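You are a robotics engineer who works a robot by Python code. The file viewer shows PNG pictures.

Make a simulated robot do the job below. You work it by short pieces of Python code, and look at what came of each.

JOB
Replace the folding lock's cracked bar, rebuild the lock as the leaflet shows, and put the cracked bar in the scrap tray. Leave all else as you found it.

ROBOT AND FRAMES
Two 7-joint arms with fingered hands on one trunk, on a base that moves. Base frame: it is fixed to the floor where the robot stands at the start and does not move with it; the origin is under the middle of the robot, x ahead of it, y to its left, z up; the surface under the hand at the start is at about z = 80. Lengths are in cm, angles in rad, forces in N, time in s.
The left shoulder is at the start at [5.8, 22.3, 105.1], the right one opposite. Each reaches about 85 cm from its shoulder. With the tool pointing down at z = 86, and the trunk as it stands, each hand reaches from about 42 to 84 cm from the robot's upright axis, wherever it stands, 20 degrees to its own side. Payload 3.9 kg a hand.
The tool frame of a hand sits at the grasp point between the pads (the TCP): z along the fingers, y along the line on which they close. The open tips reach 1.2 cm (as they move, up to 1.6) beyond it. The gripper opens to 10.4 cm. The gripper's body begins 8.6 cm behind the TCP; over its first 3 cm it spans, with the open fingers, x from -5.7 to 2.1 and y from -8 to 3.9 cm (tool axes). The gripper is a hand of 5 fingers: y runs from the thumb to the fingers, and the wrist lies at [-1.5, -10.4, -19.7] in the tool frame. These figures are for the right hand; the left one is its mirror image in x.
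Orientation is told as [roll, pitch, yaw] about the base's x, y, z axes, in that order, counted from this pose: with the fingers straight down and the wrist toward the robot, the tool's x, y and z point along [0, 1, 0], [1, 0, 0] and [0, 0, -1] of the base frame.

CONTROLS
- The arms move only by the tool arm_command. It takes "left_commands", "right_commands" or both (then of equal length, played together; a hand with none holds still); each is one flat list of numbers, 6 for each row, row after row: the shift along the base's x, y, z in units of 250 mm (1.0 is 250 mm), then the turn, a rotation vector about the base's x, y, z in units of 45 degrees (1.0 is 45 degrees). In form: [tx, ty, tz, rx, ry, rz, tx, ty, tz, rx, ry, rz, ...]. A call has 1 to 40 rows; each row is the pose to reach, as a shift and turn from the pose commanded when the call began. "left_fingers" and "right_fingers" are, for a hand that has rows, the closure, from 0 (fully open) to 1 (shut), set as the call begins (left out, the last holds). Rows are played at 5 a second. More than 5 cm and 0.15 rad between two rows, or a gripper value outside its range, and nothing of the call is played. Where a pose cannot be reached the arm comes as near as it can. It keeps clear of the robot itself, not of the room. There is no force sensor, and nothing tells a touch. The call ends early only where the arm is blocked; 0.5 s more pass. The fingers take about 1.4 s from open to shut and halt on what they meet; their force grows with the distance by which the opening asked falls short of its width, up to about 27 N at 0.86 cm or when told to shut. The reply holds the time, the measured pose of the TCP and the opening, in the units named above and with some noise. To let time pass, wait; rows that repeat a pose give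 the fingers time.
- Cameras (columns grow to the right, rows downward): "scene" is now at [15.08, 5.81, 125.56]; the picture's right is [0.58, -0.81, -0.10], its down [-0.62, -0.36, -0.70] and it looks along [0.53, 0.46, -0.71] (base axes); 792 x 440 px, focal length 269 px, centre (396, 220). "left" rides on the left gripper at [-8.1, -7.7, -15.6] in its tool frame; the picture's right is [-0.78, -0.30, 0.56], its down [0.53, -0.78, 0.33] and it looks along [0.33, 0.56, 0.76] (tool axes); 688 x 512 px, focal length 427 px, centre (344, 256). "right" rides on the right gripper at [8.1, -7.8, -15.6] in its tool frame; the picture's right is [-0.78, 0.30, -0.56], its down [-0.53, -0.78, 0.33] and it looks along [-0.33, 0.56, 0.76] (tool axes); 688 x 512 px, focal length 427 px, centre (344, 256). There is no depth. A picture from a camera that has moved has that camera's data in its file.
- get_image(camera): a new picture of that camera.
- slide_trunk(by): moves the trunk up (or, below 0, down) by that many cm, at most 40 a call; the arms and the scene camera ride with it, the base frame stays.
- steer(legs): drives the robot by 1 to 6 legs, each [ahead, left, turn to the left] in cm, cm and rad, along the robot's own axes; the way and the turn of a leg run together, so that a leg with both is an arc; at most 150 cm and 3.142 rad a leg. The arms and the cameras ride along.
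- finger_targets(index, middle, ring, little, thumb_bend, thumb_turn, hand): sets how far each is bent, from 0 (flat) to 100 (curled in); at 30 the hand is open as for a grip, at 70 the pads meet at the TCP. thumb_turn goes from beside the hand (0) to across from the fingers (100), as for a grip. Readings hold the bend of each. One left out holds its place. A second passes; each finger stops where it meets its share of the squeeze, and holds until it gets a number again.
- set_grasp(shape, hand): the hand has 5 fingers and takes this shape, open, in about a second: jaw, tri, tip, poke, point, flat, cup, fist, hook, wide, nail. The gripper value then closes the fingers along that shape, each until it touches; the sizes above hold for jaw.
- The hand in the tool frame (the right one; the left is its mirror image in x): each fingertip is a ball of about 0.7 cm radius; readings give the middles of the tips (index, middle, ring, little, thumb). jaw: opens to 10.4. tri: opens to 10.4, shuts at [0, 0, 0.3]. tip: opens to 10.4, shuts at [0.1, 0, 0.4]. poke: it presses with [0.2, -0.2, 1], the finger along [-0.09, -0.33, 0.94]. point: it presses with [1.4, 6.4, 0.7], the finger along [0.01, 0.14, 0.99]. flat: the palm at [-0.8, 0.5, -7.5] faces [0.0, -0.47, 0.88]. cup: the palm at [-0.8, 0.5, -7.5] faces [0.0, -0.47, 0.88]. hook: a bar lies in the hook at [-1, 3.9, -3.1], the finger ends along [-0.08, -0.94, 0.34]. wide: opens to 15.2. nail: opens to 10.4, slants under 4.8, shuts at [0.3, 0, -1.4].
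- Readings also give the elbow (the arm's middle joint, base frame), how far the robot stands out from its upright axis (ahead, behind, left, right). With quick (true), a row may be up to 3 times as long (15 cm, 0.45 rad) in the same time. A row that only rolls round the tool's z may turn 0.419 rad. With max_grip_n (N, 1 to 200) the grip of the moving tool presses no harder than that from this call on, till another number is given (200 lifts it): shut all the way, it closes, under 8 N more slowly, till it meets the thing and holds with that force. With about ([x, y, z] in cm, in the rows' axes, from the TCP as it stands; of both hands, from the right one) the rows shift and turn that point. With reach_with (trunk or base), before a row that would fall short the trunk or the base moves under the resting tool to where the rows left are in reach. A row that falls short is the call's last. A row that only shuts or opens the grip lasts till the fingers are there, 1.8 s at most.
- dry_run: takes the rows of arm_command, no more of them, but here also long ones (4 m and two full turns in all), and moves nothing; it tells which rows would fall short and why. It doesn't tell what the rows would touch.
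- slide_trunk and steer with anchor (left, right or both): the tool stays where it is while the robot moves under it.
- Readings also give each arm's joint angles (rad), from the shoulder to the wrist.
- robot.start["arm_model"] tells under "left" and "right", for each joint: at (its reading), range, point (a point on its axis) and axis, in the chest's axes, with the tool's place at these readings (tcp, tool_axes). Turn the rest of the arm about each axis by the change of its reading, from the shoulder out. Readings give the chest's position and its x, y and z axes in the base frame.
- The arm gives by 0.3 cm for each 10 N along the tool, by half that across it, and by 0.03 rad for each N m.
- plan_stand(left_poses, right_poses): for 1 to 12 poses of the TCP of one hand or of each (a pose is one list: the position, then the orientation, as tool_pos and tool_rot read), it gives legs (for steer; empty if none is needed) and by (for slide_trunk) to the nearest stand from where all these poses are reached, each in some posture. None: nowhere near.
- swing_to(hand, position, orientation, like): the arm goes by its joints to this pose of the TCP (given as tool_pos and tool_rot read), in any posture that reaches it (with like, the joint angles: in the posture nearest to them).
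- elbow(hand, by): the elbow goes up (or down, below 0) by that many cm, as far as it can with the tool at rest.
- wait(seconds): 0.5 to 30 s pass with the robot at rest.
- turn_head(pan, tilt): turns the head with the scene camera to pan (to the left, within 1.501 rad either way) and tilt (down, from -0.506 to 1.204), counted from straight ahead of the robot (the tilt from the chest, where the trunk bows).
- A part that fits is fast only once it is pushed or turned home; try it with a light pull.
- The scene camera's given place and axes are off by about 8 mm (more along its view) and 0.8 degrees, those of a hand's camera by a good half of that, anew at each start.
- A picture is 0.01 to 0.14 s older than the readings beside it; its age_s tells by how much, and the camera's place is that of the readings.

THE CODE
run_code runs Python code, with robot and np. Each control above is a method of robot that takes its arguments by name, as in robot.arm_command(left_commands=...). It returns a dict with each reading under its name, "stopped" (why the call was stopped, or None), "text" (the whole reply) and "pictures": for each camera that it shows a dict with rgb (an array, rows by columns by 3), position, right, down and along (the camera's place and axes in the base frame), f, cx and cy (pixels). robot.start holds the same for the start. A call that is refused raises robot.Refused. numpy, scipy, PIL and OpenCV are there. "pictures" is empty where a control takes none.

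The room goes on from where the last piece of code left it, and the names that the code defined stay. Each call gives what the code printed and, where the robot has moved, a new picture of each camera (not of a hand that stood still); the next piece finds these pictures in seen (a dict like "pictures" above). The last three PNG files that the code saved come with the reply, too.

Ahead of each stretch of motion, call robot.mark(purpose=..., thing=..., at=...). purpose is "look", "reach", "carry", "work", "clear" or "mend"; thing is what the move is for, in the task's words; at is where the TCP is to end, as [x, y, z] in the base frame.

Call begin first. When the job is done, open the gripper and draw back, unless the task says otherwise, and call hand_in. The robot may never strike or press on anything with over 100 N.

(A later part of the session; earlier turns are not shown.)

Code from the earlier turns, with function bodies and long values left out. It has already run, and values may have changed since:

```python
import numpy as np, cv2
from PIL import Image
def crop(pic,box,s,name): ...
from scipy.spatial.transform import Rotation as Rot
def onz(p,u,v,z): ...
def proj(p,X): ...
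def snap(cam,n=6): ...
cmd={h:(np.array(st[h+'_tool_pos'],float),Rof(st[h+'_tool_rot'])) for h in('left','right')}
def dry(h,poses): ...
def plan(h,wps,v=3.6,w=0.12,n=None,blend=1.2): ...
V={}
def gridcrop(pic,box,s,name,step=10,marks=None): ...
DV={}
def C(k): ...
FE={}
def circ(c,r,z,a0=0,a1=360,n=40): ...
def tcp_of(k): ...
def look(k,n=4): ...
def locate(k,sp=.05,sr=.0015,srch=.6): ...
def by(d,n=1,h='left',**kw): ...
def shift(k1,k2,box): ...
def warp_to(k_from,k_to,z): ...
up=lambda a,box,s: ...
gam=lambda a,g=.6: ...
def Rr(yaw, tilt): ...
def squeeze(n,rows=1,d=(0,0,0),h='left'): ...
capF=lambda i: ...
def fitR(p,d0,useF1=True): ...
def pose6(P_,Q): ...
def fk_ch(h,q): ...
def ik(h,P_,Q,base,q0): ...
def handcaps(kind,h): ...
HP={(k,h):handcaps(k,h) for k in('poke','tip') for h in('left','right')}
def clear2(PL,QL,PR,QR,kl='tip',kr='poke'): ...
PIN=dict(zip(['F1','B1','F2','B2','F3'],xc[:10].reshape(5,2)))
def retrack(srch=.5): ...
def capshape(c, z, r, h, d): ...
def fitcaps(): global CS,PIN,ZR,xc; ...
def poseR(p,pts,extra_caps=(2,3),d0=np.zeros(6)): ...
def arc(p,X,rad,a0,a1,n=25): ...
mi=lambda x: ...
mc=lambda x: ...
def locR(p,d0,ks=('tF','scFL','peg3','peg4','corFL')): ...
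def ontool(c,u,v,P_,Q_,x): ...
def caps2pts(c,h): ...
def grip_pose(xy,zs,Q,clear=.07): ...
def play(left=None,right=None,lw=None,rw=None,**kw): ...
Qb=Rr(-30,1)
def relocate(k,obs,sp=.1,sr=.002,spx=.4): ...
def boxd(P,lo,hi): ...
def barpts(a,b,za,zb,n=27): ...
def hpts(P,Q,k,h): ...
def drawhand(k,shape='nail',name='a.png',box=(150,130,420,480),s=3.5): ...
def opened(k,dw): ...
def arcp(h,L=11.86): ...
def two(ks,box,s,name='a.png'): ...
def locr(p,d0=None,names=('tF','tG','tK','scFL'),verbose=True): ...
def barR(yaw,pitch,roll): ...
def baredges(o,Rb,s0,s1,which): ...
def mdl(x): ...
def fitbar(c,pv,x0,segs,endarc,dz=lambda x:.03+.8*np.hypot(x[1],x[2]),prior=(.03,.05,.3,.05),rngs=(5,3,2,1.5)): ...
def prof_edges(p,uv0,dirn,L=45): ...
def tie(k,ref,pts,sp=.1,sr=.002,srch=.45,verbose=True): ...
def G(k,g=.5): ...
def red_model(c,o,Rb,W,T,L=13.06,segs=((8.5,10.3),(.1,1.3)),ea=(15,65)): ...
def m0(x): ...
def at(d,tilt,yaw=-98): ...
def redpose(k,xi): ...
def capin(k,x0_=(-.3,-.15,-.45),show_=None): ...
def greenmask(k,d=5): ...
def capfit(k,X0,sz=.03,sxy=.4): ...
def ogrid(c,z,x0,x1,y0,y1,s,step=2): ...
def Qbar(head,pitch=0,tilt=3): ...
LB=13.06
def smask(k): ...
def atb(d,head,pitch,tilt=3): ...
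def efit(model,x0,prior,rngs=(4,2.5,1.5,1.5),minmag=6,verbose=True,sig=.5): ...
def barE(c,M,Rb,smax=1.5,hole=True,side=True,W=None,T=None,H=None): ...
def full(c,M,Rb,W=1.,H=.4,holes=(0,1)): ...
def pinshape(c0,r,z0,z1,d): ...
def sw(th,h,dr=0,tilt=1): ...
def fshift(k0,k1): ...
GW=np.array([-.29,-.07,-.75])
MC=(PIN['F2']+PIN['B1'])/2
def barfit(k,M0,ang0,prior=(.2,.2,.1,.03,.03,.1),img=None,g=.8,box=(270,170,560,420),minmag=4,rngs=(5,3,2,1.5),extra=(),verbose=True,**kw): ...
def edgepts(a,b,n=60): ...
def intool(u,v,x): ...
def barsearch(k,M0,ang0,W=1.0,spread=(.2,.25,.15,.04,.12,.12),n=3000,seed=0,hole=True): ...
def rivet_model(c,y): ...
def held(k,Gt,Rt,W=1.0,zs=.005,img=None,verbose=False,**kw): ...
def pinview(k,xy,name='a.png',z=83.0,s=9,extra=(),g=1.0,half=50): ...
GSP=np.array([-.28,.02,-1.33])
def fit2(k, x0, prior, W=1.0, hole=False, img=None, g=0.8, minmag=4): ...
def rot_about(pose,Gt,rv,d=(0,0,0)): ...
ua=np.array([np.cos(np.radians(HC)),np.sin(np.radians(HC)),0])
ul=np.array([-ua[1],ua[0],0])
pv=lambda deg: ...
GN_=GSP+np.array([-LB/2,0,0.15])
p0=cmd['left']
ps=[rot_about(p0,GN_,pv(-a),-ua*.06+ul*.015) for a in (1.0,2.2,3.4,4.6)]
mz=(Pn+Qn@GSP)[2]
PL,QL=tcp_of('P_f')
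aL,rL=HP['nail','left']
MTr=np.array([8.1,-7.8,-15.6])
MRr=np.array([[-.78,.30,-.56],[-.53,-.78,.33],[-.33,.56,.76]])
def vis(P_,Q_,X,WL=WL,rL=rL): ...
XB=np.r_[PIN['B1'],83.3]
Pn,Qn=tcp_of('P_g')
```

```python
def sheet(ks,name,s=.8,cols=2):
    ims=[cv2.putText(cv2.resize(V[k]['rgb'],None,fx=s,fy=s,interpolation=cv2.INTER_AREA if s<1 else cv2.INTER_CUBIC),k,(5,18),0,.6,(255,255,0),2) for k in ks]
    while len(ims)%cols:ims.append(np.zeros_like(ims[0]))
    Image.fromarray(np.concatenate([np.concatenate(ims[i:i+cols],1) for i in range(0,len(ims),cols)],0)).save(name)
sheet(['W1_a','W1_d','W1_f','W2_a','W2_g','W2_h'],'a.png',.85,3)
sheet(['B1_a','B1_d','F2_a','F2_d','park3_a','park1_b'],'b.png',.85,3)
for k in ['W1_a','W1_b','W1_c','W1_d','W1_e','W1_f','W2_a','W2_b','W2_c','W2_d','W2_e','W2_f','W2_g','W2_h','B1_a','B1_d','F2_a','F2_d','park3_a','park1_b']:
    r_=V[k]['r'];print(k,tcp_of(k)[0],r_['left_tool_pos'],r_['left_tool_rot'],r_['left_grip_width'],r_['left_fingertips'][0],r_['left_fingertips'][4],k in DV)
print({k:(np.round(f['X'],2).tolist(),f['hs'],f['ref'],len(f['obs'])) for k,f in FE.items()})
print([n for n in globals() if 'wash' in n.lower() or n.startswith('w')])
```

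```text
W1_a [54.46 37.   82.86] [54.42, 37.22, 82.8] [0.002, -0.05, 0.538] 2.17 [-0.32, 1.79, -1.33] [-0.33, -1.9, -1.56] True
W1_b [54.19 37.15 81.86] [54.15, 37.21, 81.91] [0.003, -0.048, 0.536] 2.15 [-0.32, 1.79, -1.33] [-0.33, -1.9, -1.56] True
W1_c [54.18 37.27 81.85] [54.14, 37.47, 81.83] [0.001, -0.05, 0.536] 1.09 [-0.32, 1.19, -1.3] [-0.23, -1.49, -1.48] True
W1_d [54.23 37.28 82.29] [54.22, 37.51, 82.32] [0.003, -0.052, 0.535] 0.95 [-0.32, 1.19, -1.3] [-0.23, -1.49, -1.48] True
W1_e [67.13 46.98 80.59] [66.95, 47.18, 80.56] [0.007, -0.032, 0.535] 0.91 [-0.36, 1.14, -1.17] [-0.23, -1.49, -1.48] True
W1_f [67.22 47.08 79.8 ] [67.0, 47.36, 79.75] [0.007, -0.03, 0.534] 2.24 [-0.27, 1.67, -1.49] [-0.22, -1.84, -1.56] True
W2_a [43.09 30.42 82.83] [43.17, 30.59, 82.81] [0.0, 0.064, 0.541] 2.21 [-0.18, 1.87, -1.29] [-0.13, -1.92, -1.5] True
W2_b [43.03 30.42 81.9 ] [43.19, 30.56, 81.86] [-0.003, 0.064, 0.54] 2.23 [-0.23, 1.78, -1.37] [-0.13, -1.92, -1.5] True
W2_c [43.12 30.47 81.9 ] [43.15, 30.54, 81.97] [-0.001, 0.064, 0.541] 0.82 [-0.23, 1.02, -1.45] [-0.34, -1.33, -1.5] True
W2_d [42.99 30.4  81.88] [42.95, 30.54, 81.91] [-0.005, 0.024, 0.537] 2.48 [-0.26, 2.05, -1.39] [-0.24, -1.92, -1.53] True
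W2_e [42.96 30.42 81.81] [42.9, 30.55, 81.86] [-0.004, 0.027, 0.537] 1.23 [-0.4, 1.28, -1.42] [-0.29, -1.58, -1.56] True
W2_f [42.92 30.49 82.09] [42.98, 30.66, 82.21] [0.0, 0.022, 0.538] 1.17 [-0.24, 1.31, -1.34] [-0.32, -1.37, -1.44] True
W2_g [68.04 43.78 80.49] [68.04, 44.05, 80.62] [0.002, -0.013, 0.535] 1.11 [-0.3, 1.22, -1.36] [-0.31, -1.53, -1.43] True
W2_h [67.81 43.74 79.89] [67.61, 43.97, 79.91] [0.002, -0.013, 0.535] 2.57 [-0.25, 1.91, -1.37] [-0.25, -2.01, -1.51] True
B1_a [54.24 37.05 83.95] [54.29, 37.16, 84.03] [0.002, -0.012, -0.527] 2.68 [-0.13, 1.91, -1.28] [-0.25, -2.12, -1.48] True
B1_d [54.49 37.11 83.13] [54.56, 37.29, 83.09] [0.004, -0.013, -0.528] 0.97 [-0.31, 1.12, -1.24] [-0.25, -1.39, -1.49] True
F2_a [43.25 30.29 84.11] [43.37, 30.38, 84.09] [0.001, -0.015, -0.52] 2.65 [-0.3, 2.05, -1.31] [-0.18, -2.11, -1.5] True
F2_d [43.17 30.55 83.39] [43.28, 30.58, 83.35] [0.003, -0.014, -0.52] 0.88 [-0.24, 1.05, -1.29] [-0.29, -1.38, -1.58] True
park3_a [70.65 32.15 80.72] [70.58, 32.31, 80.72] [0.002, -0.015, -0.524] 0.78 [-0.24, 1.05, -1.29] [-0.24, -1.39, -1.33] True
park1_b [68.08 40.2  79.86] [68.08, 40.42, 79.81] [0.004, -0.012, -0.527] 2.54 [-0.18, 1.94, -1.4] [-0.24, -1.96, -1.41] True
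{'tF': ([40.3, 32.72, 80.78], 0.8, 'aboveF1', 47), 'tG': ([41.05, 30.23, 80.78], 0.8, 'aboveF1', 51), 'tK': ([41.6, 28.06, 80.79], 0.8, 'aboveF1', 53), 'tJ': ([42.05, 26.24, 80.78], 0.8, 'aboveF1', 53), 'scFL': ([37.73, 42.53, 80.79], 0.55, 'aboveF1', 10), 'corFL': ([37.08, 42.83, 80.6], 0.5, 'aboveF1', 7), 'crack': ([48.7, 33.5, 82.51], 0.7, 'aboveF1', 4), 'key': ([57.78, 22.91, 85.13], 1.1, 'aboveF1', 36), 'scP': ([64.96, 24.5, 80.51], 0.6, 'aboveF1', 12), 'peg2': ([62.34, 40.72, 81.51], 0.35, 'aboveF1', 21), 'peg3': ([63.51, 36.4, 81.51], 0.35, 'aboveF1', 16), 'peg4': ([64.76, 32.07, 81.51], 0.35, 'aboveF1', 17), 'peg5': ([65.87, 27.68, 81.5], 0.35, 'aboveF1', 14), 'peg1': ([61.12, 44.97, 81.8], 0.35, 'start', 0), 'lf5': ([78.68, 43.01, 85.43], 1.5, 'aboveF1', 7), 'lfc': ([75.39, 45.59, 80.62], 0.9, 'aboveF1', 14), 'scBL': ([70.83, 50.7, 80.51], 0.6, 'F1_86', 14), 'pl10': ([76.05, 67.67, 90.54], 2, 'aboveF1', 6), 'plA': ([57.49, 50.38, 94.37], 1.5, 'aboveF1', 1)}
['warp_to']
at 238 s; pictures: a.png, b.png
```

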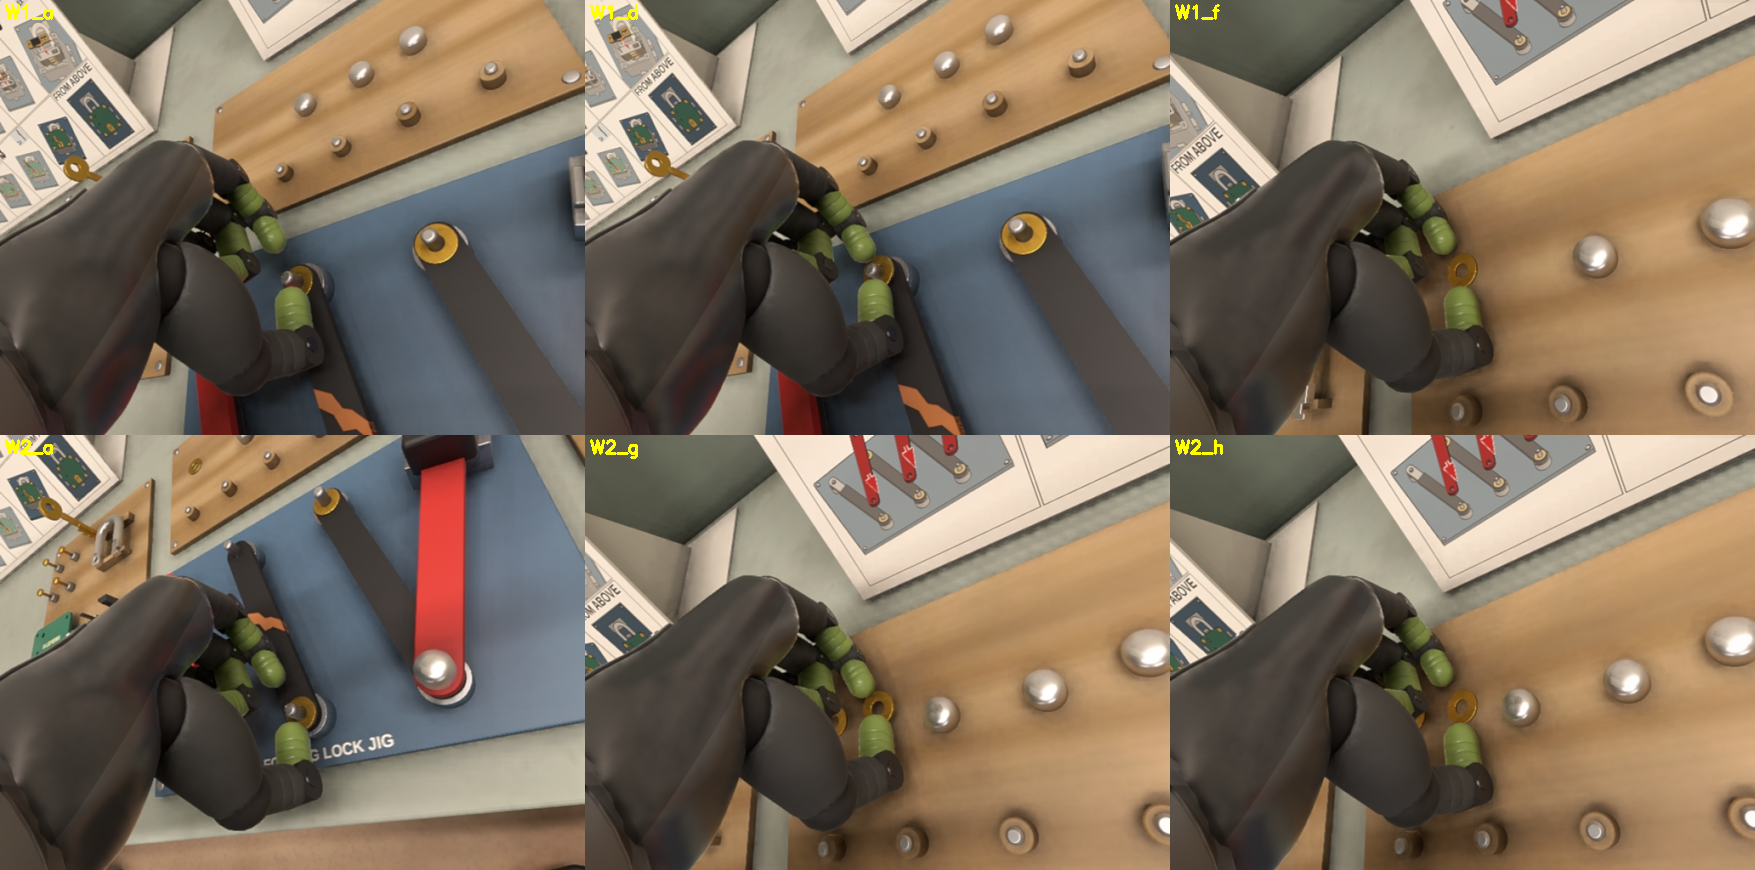

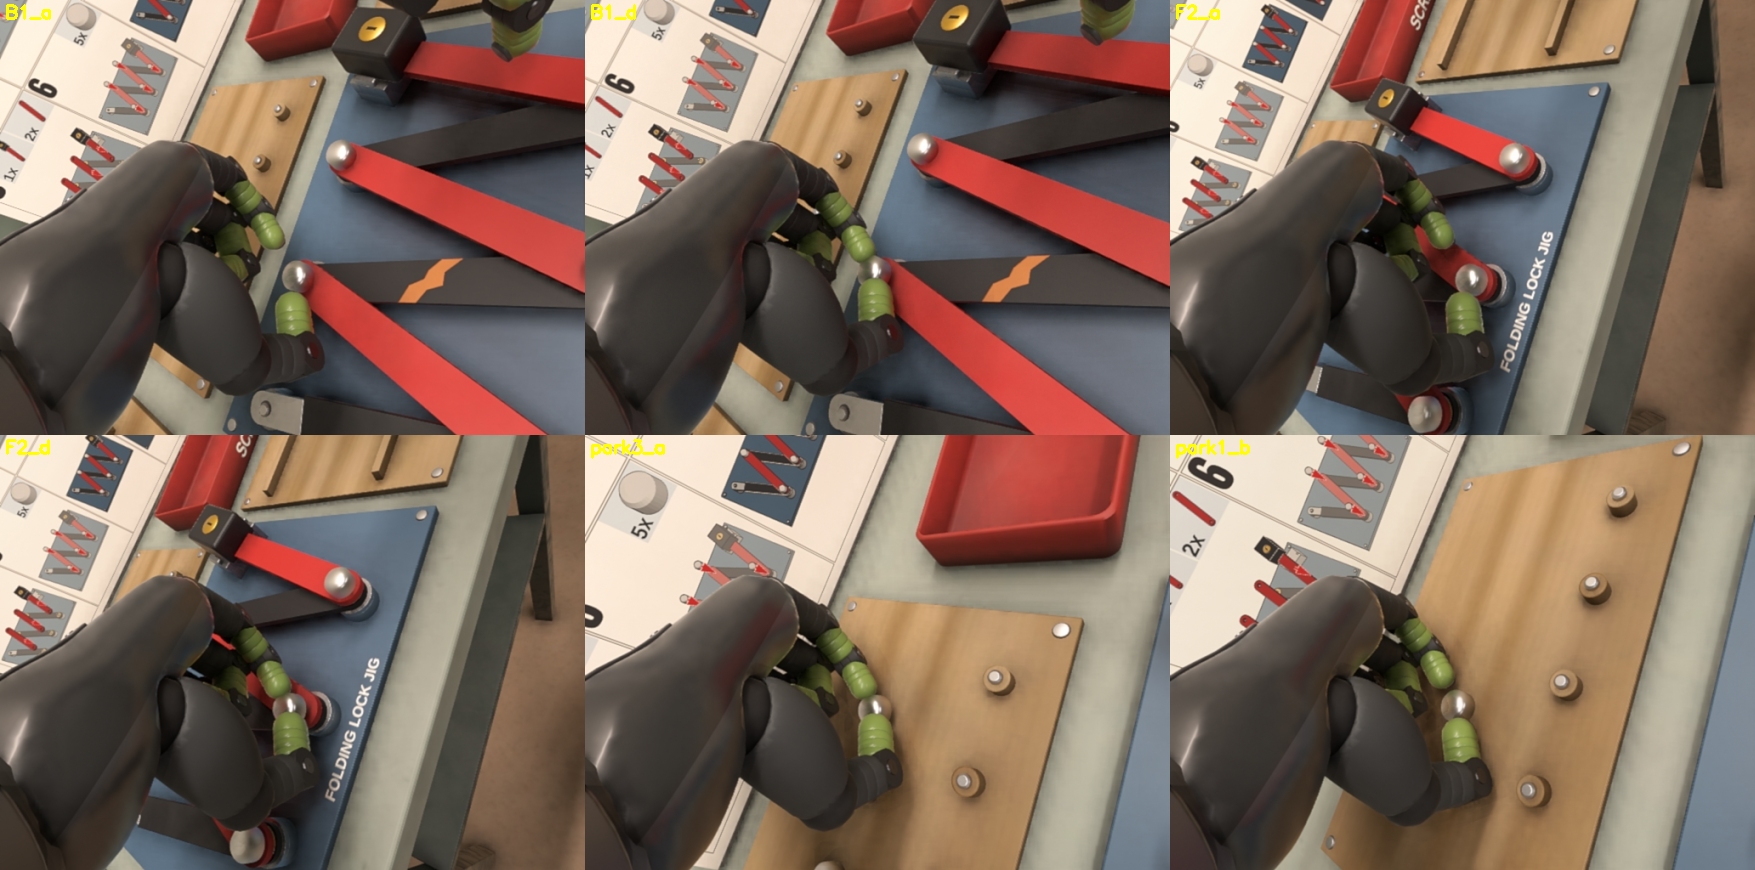

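```python
QW=Rr(-30,2)
print(GW,Qb,QW)
WA=np.array([67.3,46.8,80.57]);WB=np.array([67.95,43.5,80.57])
P0,Q0=cmd['left']
Pt=WA-QW@GW+[.1,.2,.1]
robot.mark(purpose='reach',thing='washer',at=[float(v) for v in Pt])
ps=plan('left',[(P0+[0,0,3.2],Q0),([56,39,85.2],Rr(-45,1.5)),(Pt+[-.8,-.6,3.6],QW),(Pt+[0,0,1.3],QW)],v=3.4,blend=.8)
print(len(ps),np.array([p for p,_ in ps]));t=dry('left',ps);print(t)
if t.startswith('every'):
    r=play(left=ps);look('WA_a')
    c=C('WA_a');gridcrop(G('WA_a',.8),(290,270,410,380),8,'a.png',marks=[(proj(c,circ(WA[:2],.9,80.63,0,360,50)),(0,255,255))])
    s=snap('scene',8);crop(s,(380,150,600,320),5,'b.png')
```

```text
[-0.29 -0.07 -0.75] [[ 0.5   0.87  0.02]
 [ 0.87 -0.5  -0.01]
 [ 0.    0.02 -1.  ]] [[ 0.5   0.87  0.03]
 [ 0.87 -0.5  -0.02]
 [ 0.    0.03 -1.  ]]
11 [[49.15 33.79 82.53]
 [49.23 33.85 84.36]
 [51.21 35.36 85.12]
 [53.77 37.3  85.16]
 [56.34 39.23 85.13]
 [58.94 41.07 84.74]
 [61.56 42.9  84.34]
 [64.17 44.73 83.94]
 [66.63 46.47 83.3 ]
 [67.42 47.05 81.81]
 [67.63 47.2  81.22]]
every row is in reach
left fingertips at the last pose, as now bent (base frame): [[69.2, 45.8, 82.5], [67.5, 48.1, 85.7], [68.1, 49.6, 86.6], [68.5, 50.7, 87.2], [65.6, 48.0, 82.5]]
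t 240.6 stopped None pos [67.69 47.26 81.03] err [ 0.06  0.06 -0.19] rot [0.003, -0.031, -0.531] w 2.65 tips [-0.28, 2.1, -1.44] [-0.18, -2.08, -1.51] chest [3.48, 8.18, 105.7]
WA_a feat 1 rms 0.05 tcp [67.59 46.93 81.04] rpy [0.0028, -0.0296, -0.5311] err [-0.04 -0.27 -0.18]
at 241 s; pictures: scene, left, a.png, b.png
```

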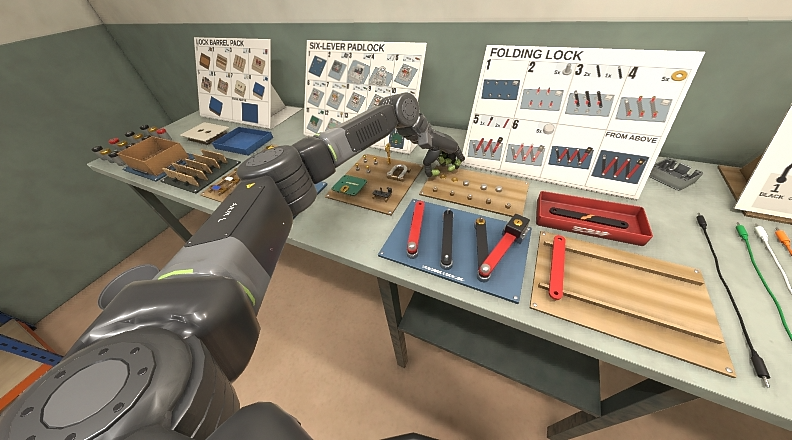

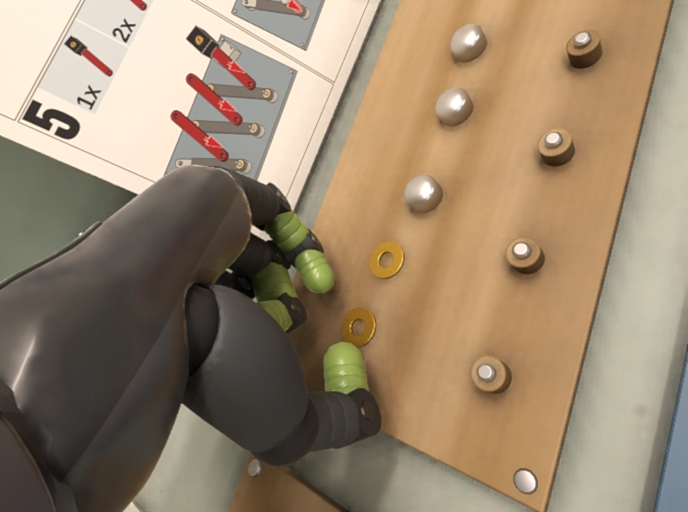

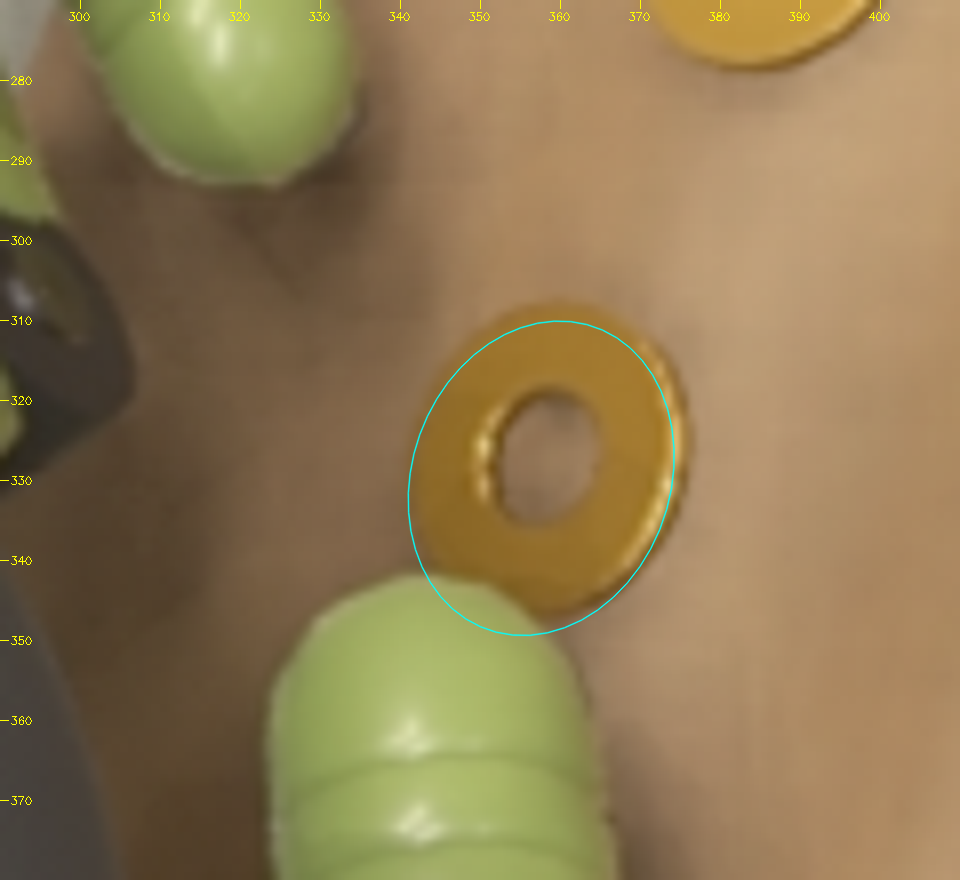

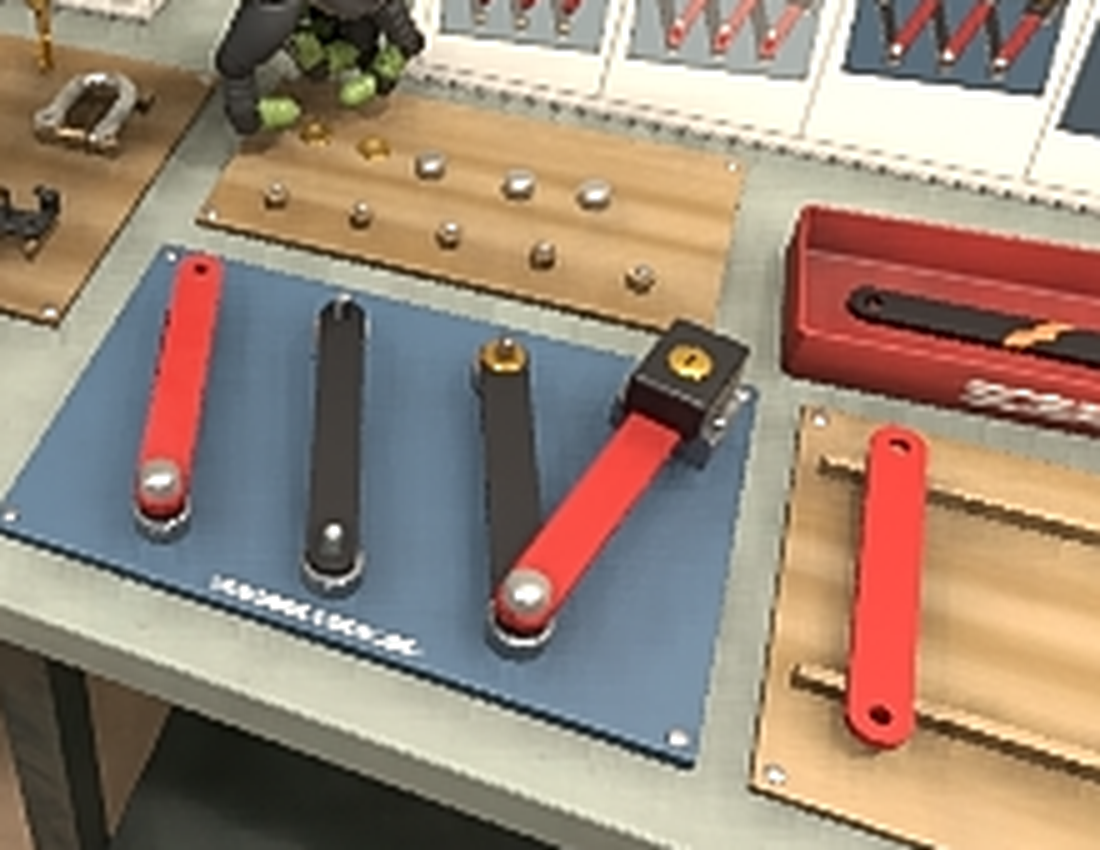

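```python
def satpic(k):
    c=dict(C(k));a=V[k]['rgb'].astype(float)+4;s=1-a[...,2]/a[...,0]
    c['rgb']=np.repeat(np.clip(s*255,0,255)[...,None],3,2).astype(np.uint8);c.pop('_g0.6',None);c['_hm']=greenmask(k,5);return c
def washfit(k,X0,prior=(.3,.3,.01),tilt=(.001,.001),img=None,rngs=(5,3,2,1.5),R0=.9,RI=.37):
    c=satpic(k);a=np.radians(np.arange(0,360,8))
    def mod(x):
        Rw=Rot.from_rotvec([x[3],x[4],0]).as_matrix();cd=Rw.T@(c['position']-x[:3]);f=np.sign(np.cos(a)*cd[0]+np.sin(a)*cd[1])
        o=np.c_[x[5]*np.cos(a),x[5]*np.sin(a),-.06*f];i=np.c_[x[6]*np.cos(a),x[6]*np.sin(a),.06*f]
        return [(c,proj(c,x[:3]+o@Rw.T)),(c,proj(c,x[:3]+i@Rw.T))]
    x=efit(mod,np.r_[X0,0,0,R0,RI],np.r_[prior,tilt,.02,.03],rngs=rngs,minmag=8)
    P_,Q_=tcp_of(k);print('   washer',x[:3],'tool',Q_.T@(x[:3]-P_),'tilt',np.degrees(x[3:5]))
    if img:
        u,v=proj(c,x[:3]).astype(int);gridcrop(G(k,.7),(u-45,v-45,u+45,v+45),9,img,marks=[(m[1],(0,255,255)) for m in mod(x)])
    return x
xa=washfit('WA_a',WA+[.1,-.1,0],img='a.png');xb_=washfit('WA_a',onz(C('WA_a'),387,260,80.57),img='b.png')
```

```text
fit [67.338, 46.705, 80.57, 0.0, -0.0, 0.915, 0.369] sd [0.008, 0.005, 0.01, 0.001, 0.001, 0.005, 0.004] n 84 mad 0.18
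   washer [67.34 46.7  80.57] tool [-0.33 -0.11  0.47] tilt [ 0.   -0.01]
fit [67.962, 43.396, 80.57, -0.0, -0.0, 0.919, 0.364] sd [0.009, 0.004, 0.01, 0.001, 0.001, 0.004, 0.004] n 90 mad 0.11
   washer [67.96 43.4  80.57] tool [-2.86  2.1   0.52] tilt [-0. -0.]
at 241 s; pictures: a.png, b.png
```

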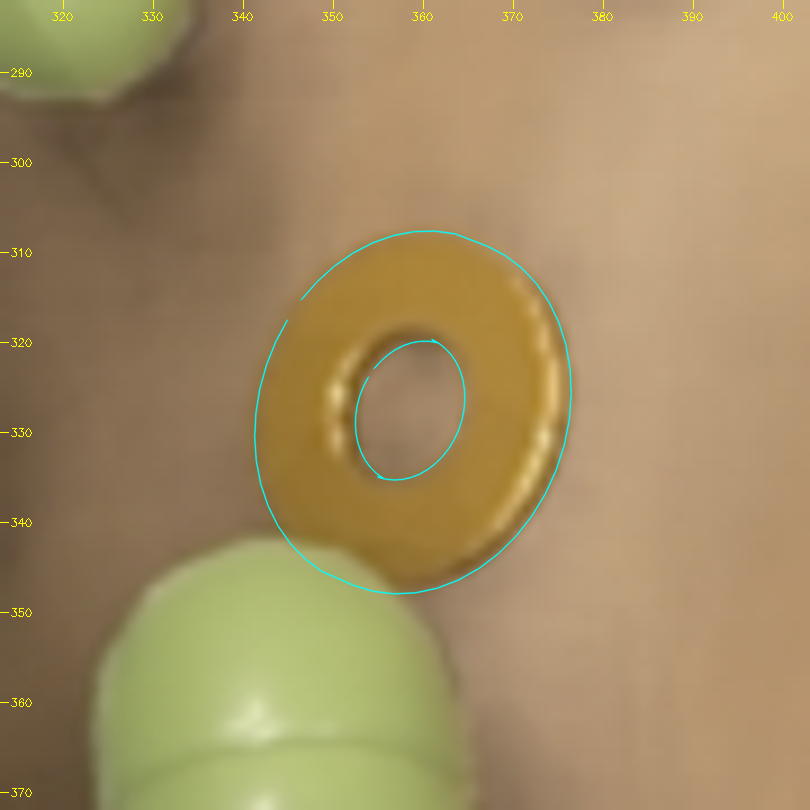

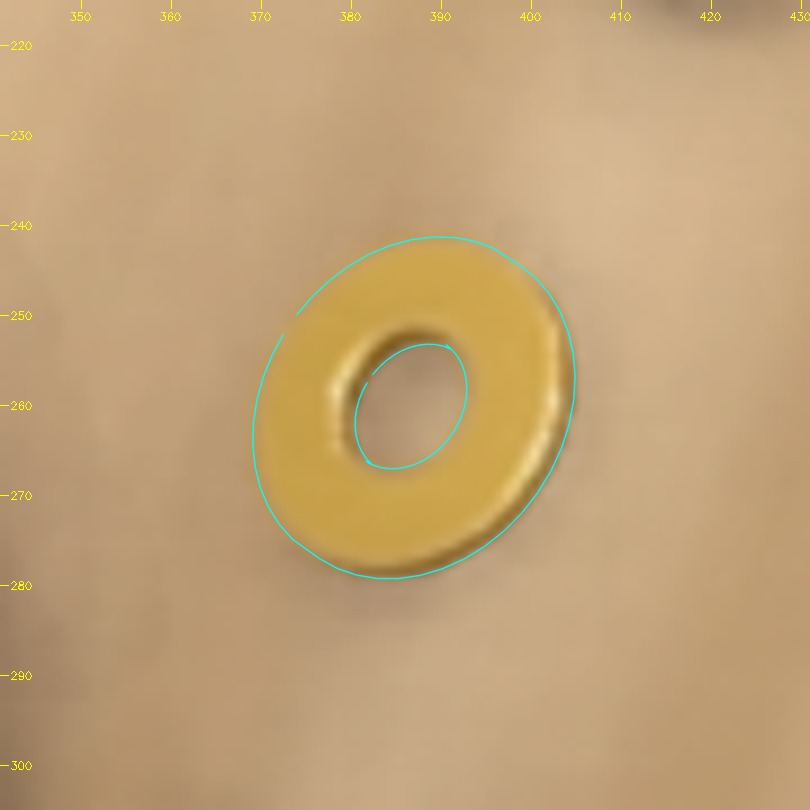

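```python
WA=xa[:3].copy();WB=xb_[:3].copy()
P0,Q0=cmd['left'];d=Q0@np.array([-.04,-.04,1.22])+[0,0,-.1]
r=play(left=[(P0+d*f,Q0) for f in (.45,.82,1)])
look('WA_b');xa=washfit('WA_b',WA,img='a.png')
```

```text
t 241.5 stopped None pos [67.49 47.12 79.82] err [-0.12 -0.05 -0.08] rot [0.004, -0.031, -0.531] w 2.67 tips [-0.28, 2.1, -1.44] [-0.21, -1.98, -1.58] chest [3.45, 8.16, 105.7]
WA_b feat 2 rms 0.04 tcp [67.56 46.91 79.92] rpy [0.004, -0.0296, -0.5311] err [-0.05 -0.26  0.02]
fit [67.337, 46.699, 80.57, 0.0, -0.0, 0.918, 0.367] sd [0.009, 0.005, 0.01, 0.001, 0.001, 0.004, 0.004] n 85 mad 0.13
   washer [67.34 46.7  80.57] tool [-0.29 -0.07 -0.66] tilt [ 0. -0.]
at 242 s; pictures: scene, left, a.png
```

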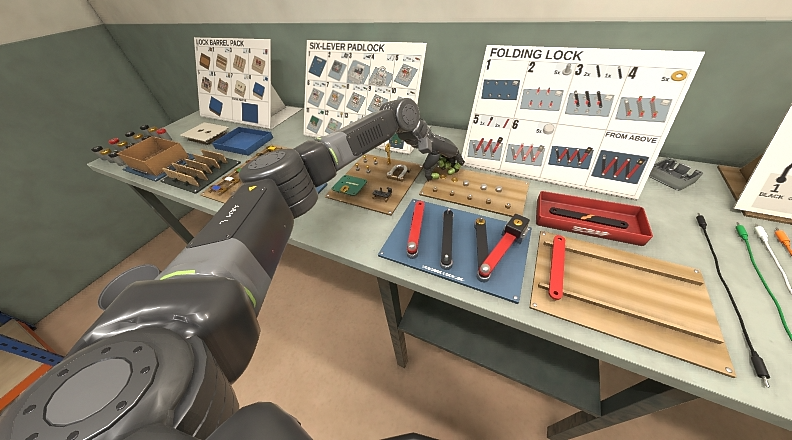

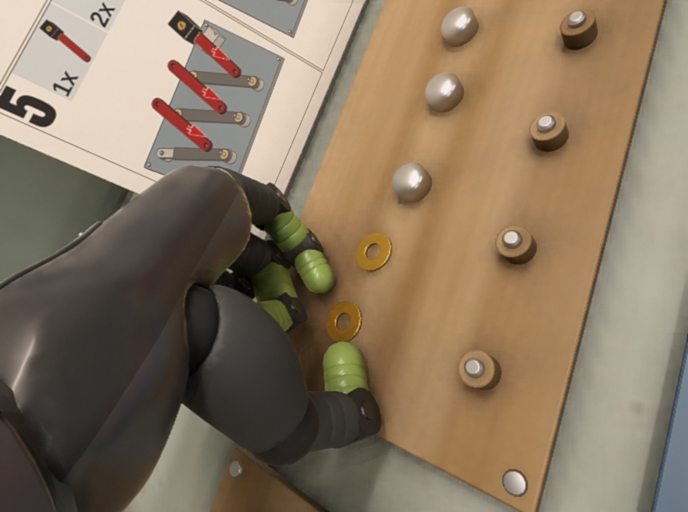

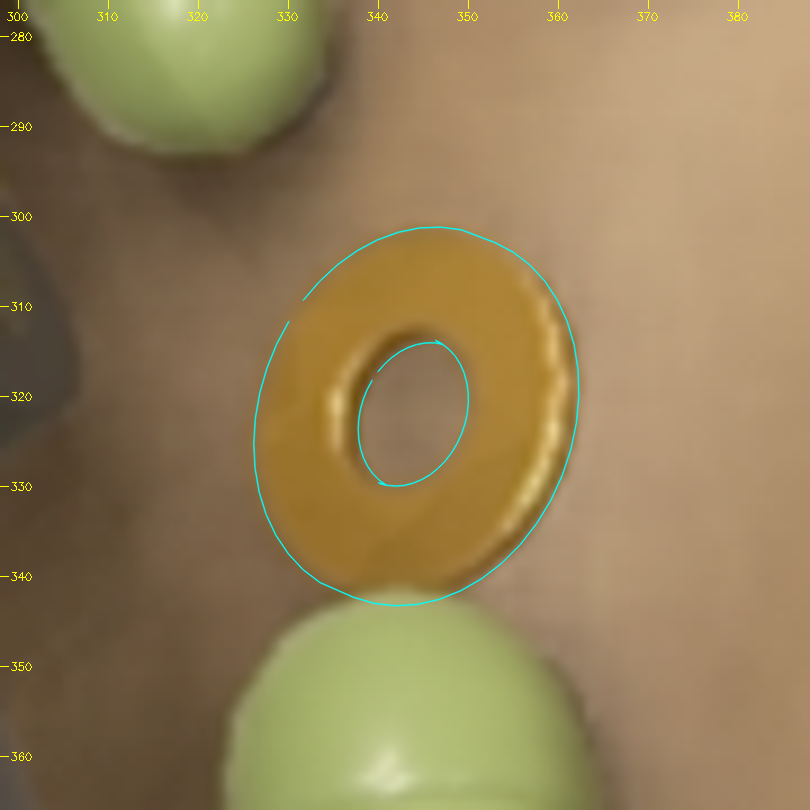

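```python
r=play(left=[cmd['left']]*6,lw=0,max_grip_n=5)
look('WA_c');xa=washfit('WA_c',WA,prior=(.3,.3,.01),img='a.png')
```

```text
t 243.3 stopped None pos [67.46 47.13 79.85] err [-0.15 -0.04 -0.05] rot [0.003, -0.031, -0.531] w 1.15 tips [-0.3, 1.19, -1.26] [-0.35, -1.54, -1.48] chest [3.35, 8.08, 105.68]
WA_c feat 1 rms 0.06 tcp [67.5  46.95 79.93] rpy [0.0036, -0.0297, -0.5314] err [-0.11 -0.22  0.03]
fit [67.298, 46.653, 80.57, -0.0, -0.0, 0.919, 0.375] sd [0.009, 0.006, 0.01, 0.001, 0.001, 0.006, 0.005] n 70 mad 0.17
   washer [67.3  46.65 80.57] tool [-0.36 -0.   -0.64] tilt [-0. -0.]
at 243 s; pictures: scene, left, a.png
```

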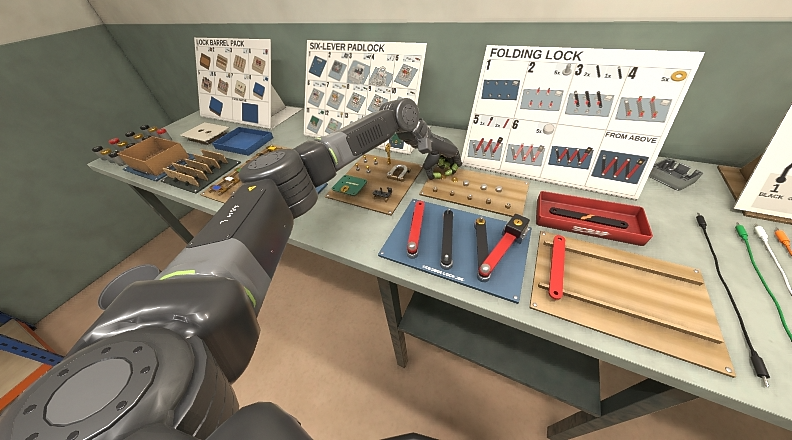

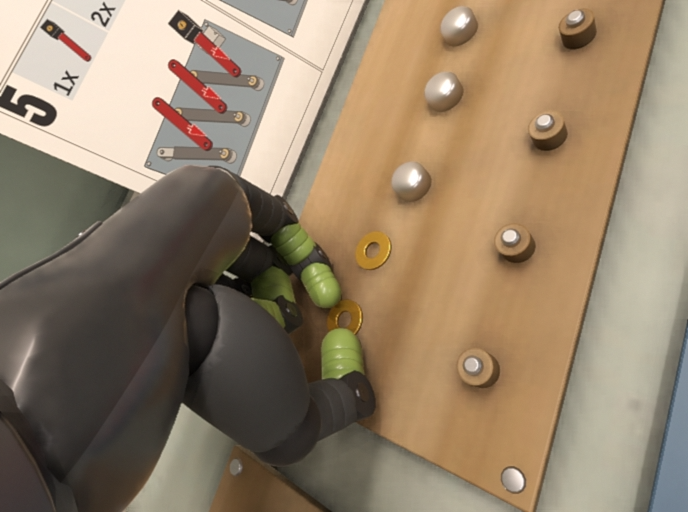

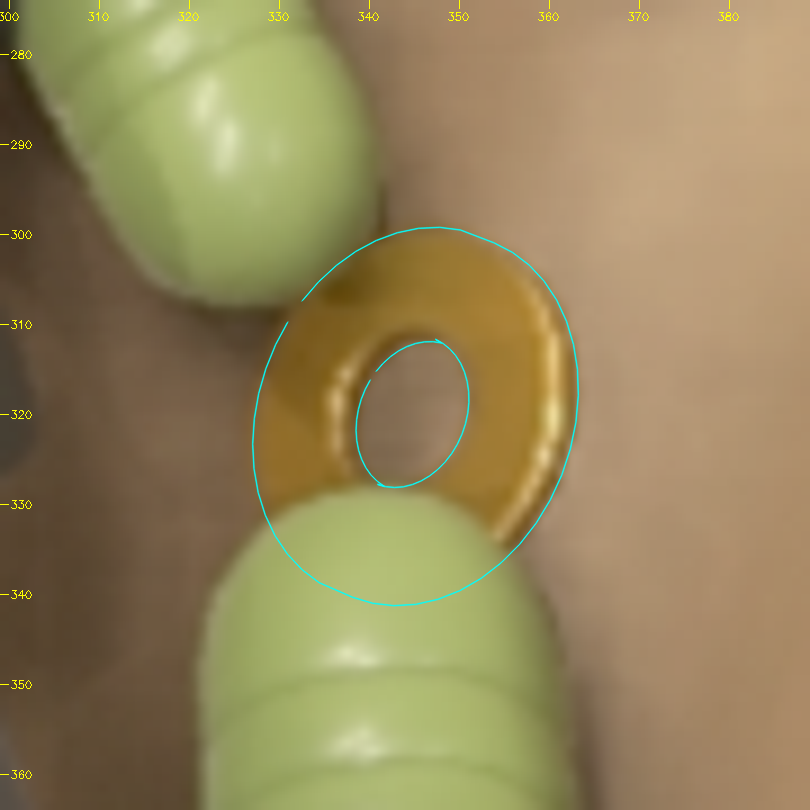

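```python
P0,Q0=cmd['left']
robot.mark(purpose='carry',thing='washer',at=[54.55,37.15,82.4])
r=play(left=[(P0+[0,0,h],Q0) for h in (.25,.7,1.4)])
look('WA_d');Pn,Qn=tcp_of('WA_d');xa=washfit('WA_d',Pn+Qn@np.array([-.36,0,-.66]),prior=(.3,.3,.01),tilt=(.1,.1),img='a.png')
```

```text
t 244.4 stopped None pos [67.59 47.12 81.19] err [-0.02 -0.05 -0.11] rot [0.003, -0.031, -0.531] w 1.06 tips [-0.3, 1.19, -1.26] [-0.35, -1.54, -1.48] chest [3.5, 8.17, 105.8]
WA_d feat 1 rms 0.05 tcp [67.55 46.94 81.11] rpy [0.0033, -0.0304, -0.5295] err [-0.06 -0.23 -0.19]
fit [67.27, 46.614, 81.768, 0.003, 0.001, 0.926, 0.297] sd [0.009, 0.006, 0.01, 0.021, 0.022, 0.01, 0.006] n 69 mad 0.17
   washer [67.27 46.61 81.77] tool [-0.42 -0.05 -0.66] tilt [0.18 0.06]
at 244 s; pictures: scene, left, a.png
```

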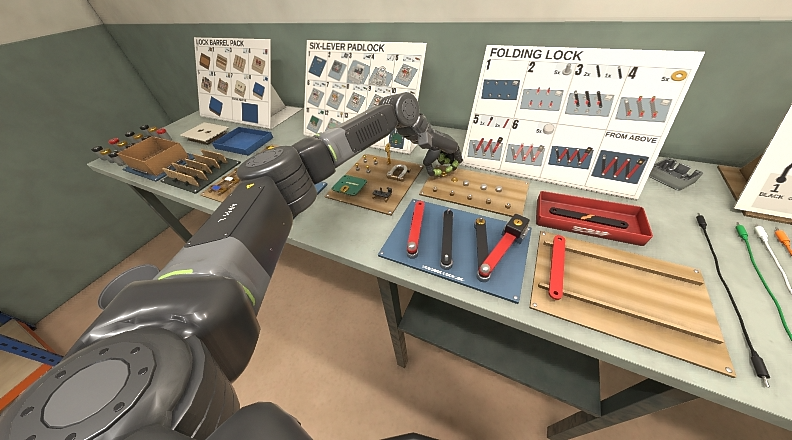

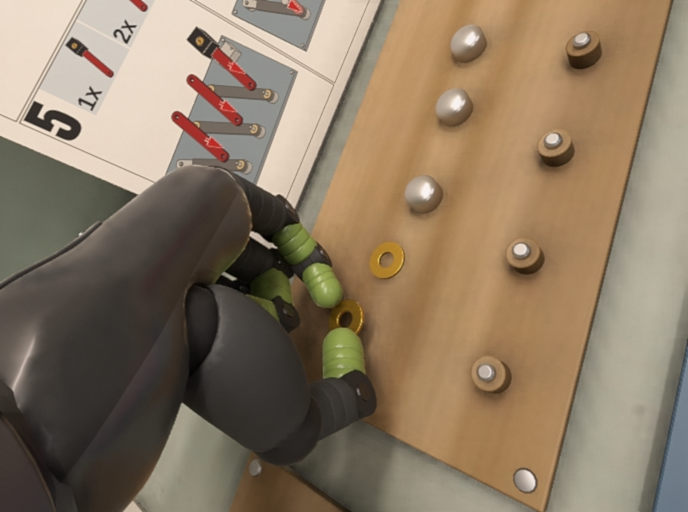

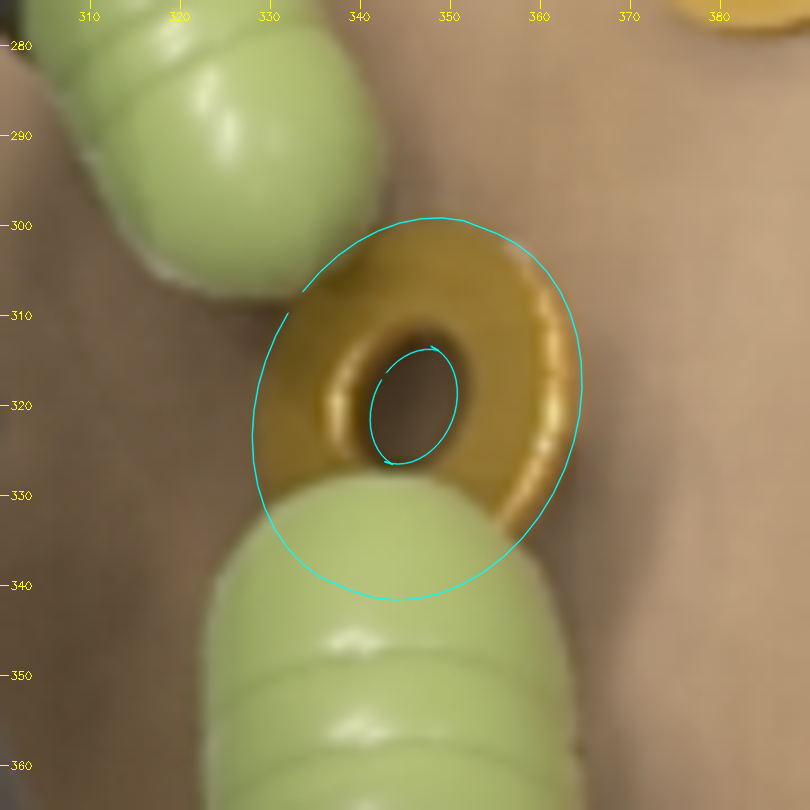

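```python
GWA=np.array([-.42,-.05,-.66]);ERRc=np.array([-.08,-.2,-.15])
P0,Q0=cmd['left'];Pt=np.r_[PIN['B1'],83.65+2.6]-Q0@GWA-ERRc
ps=plan('left',[(P0+[-1.0,-.8,3.0],Q0),(Pt+[3,2.3,.4],Q0),(Pt,Q0)],v=3.0,blend=1.0);print(len(ps),np.array([p for p,_ in ps]))
r=play(left=ps)
look('WA_e');Pn,Qn=tcp_of('WA_e');xa=washfit('WA_e',Pn+Qn@GWA,prior=(.3,.3,.01),tilt=(.1,.1))
pinview('WA_e',PIN['B1'],g=.7,half=45)
```

```text
9 [[67.44 47.03 81.81]
 [66.89 46.6  83.29]
 [65.23 45.33 84.57]
 [63.04 43.7  85.04]
 [60.85 42.06 85.49]
 [58.66 40.41 85.93]
 [56.46 38.75 85.97]
 [55.15 37.74 85.8 ]
 [54.71 37.41 85.74]]
t 246.7 stopped None pos [54.63 37.24 85.59] err [-0.08 -0.17 -0.15] rot [0.003, -0.027, -0.528] w 1.1 tips [-0.3, 1.19, -1.26] [-0.27, -1.52, -1.29] chest [3.28, 8.22, 105.82]
WA_e feat 4 rms 0.2 tcp [54.59 37.16 85.64] rpy [0.002, -0.028, -0.5281] err [-0.12 -0.25 -0.1 ]
fit [54.325, 36.847, 86.298, 0.001, -0.031, 0.886, 0.395] sd [0.009, 0.006, 0.01, 0.022, 0.022, 0.01, 0.007] n 64 mad 0.09
   washer [54.32 36.85 86.3 ] tool [-0.4  -0.05 -0.66] tilt [ 0.07 -1.8 ]
at 247 s; pictures: scene, left, a.png
```

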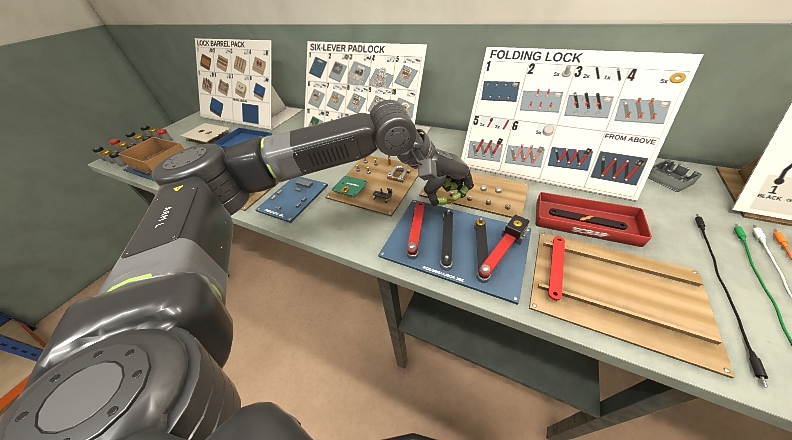

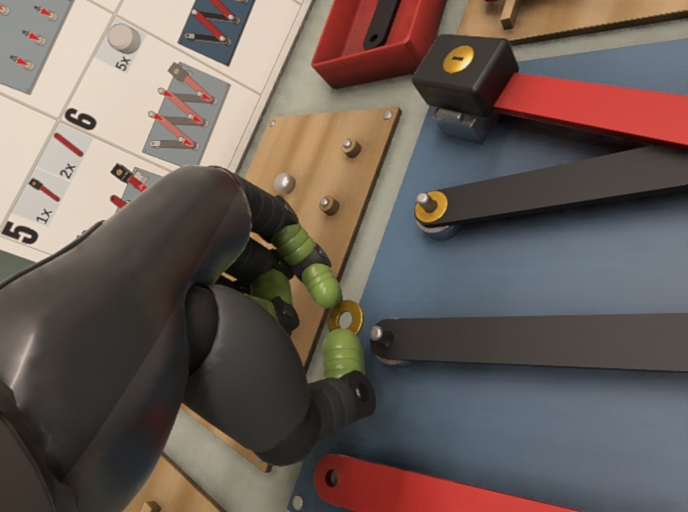

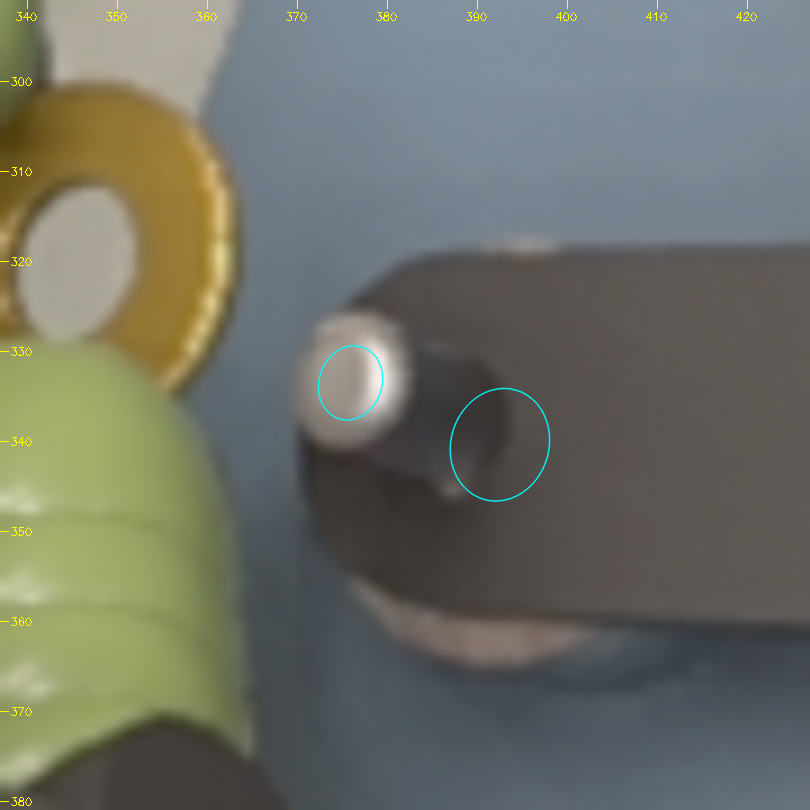

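```python
PB1=onz(C('WA_e'),376,333.2,83.62)[:2];print(PB1)
GWA=np.array([-.40,-.05,-.66])
P0,Q0=cmd['left'];d=np.r_[PB1,84.05]-xa[:3]
r=play(left=[(P0+d*f,Q0) for f in (.3,.65,.9,1)])
look('WA_f');Pn,Qn=tcp_of('WA_f');xa=washfit('WA_f',Pn+Qn@GWA,prior=(.3,.3,.01),tilt=(.05,.05),rngs=(2,1.5))
print('off',np.r_[PB1,83.65]-(Pn+Qn@GWA))
pinview('WA_f',PB1,g=.7,half=45)
```

```text
[54.38 36.87]
t 248.0 stopped None pos [54.72 37.28 83.43] err [-0.04 -0.15 -0.06] rot [-0.001, -0.031, -0.53] w 1.1 tips [-0.3, 1.19, -1.26] [-0.27, -1.52, -1.29] chest [3.28, 8.22, 105.82]
WA_f feat 3 rms 0.1 tcp [54.7  37.2  83.37] rpy [0.0002, -0.0298, -0.5301] err [-0.06 -0.23 -0.13]
fit [54.426, 36.883, 84.023, -0.008, -0.057, 0.9, 0.355] sd [0.01, 0.006, 0.01, 0.024, 0.024, 0.009, 0.006] n 69 mad 0.22
   washer [54.43 36.88 84.02] tool [-0.41 -0.06 -0.66] tilt [-0.48 -3.29]
off [-0.06 -0.02 -0.37]
at 248 s; pictures: scene, left, a.png
```

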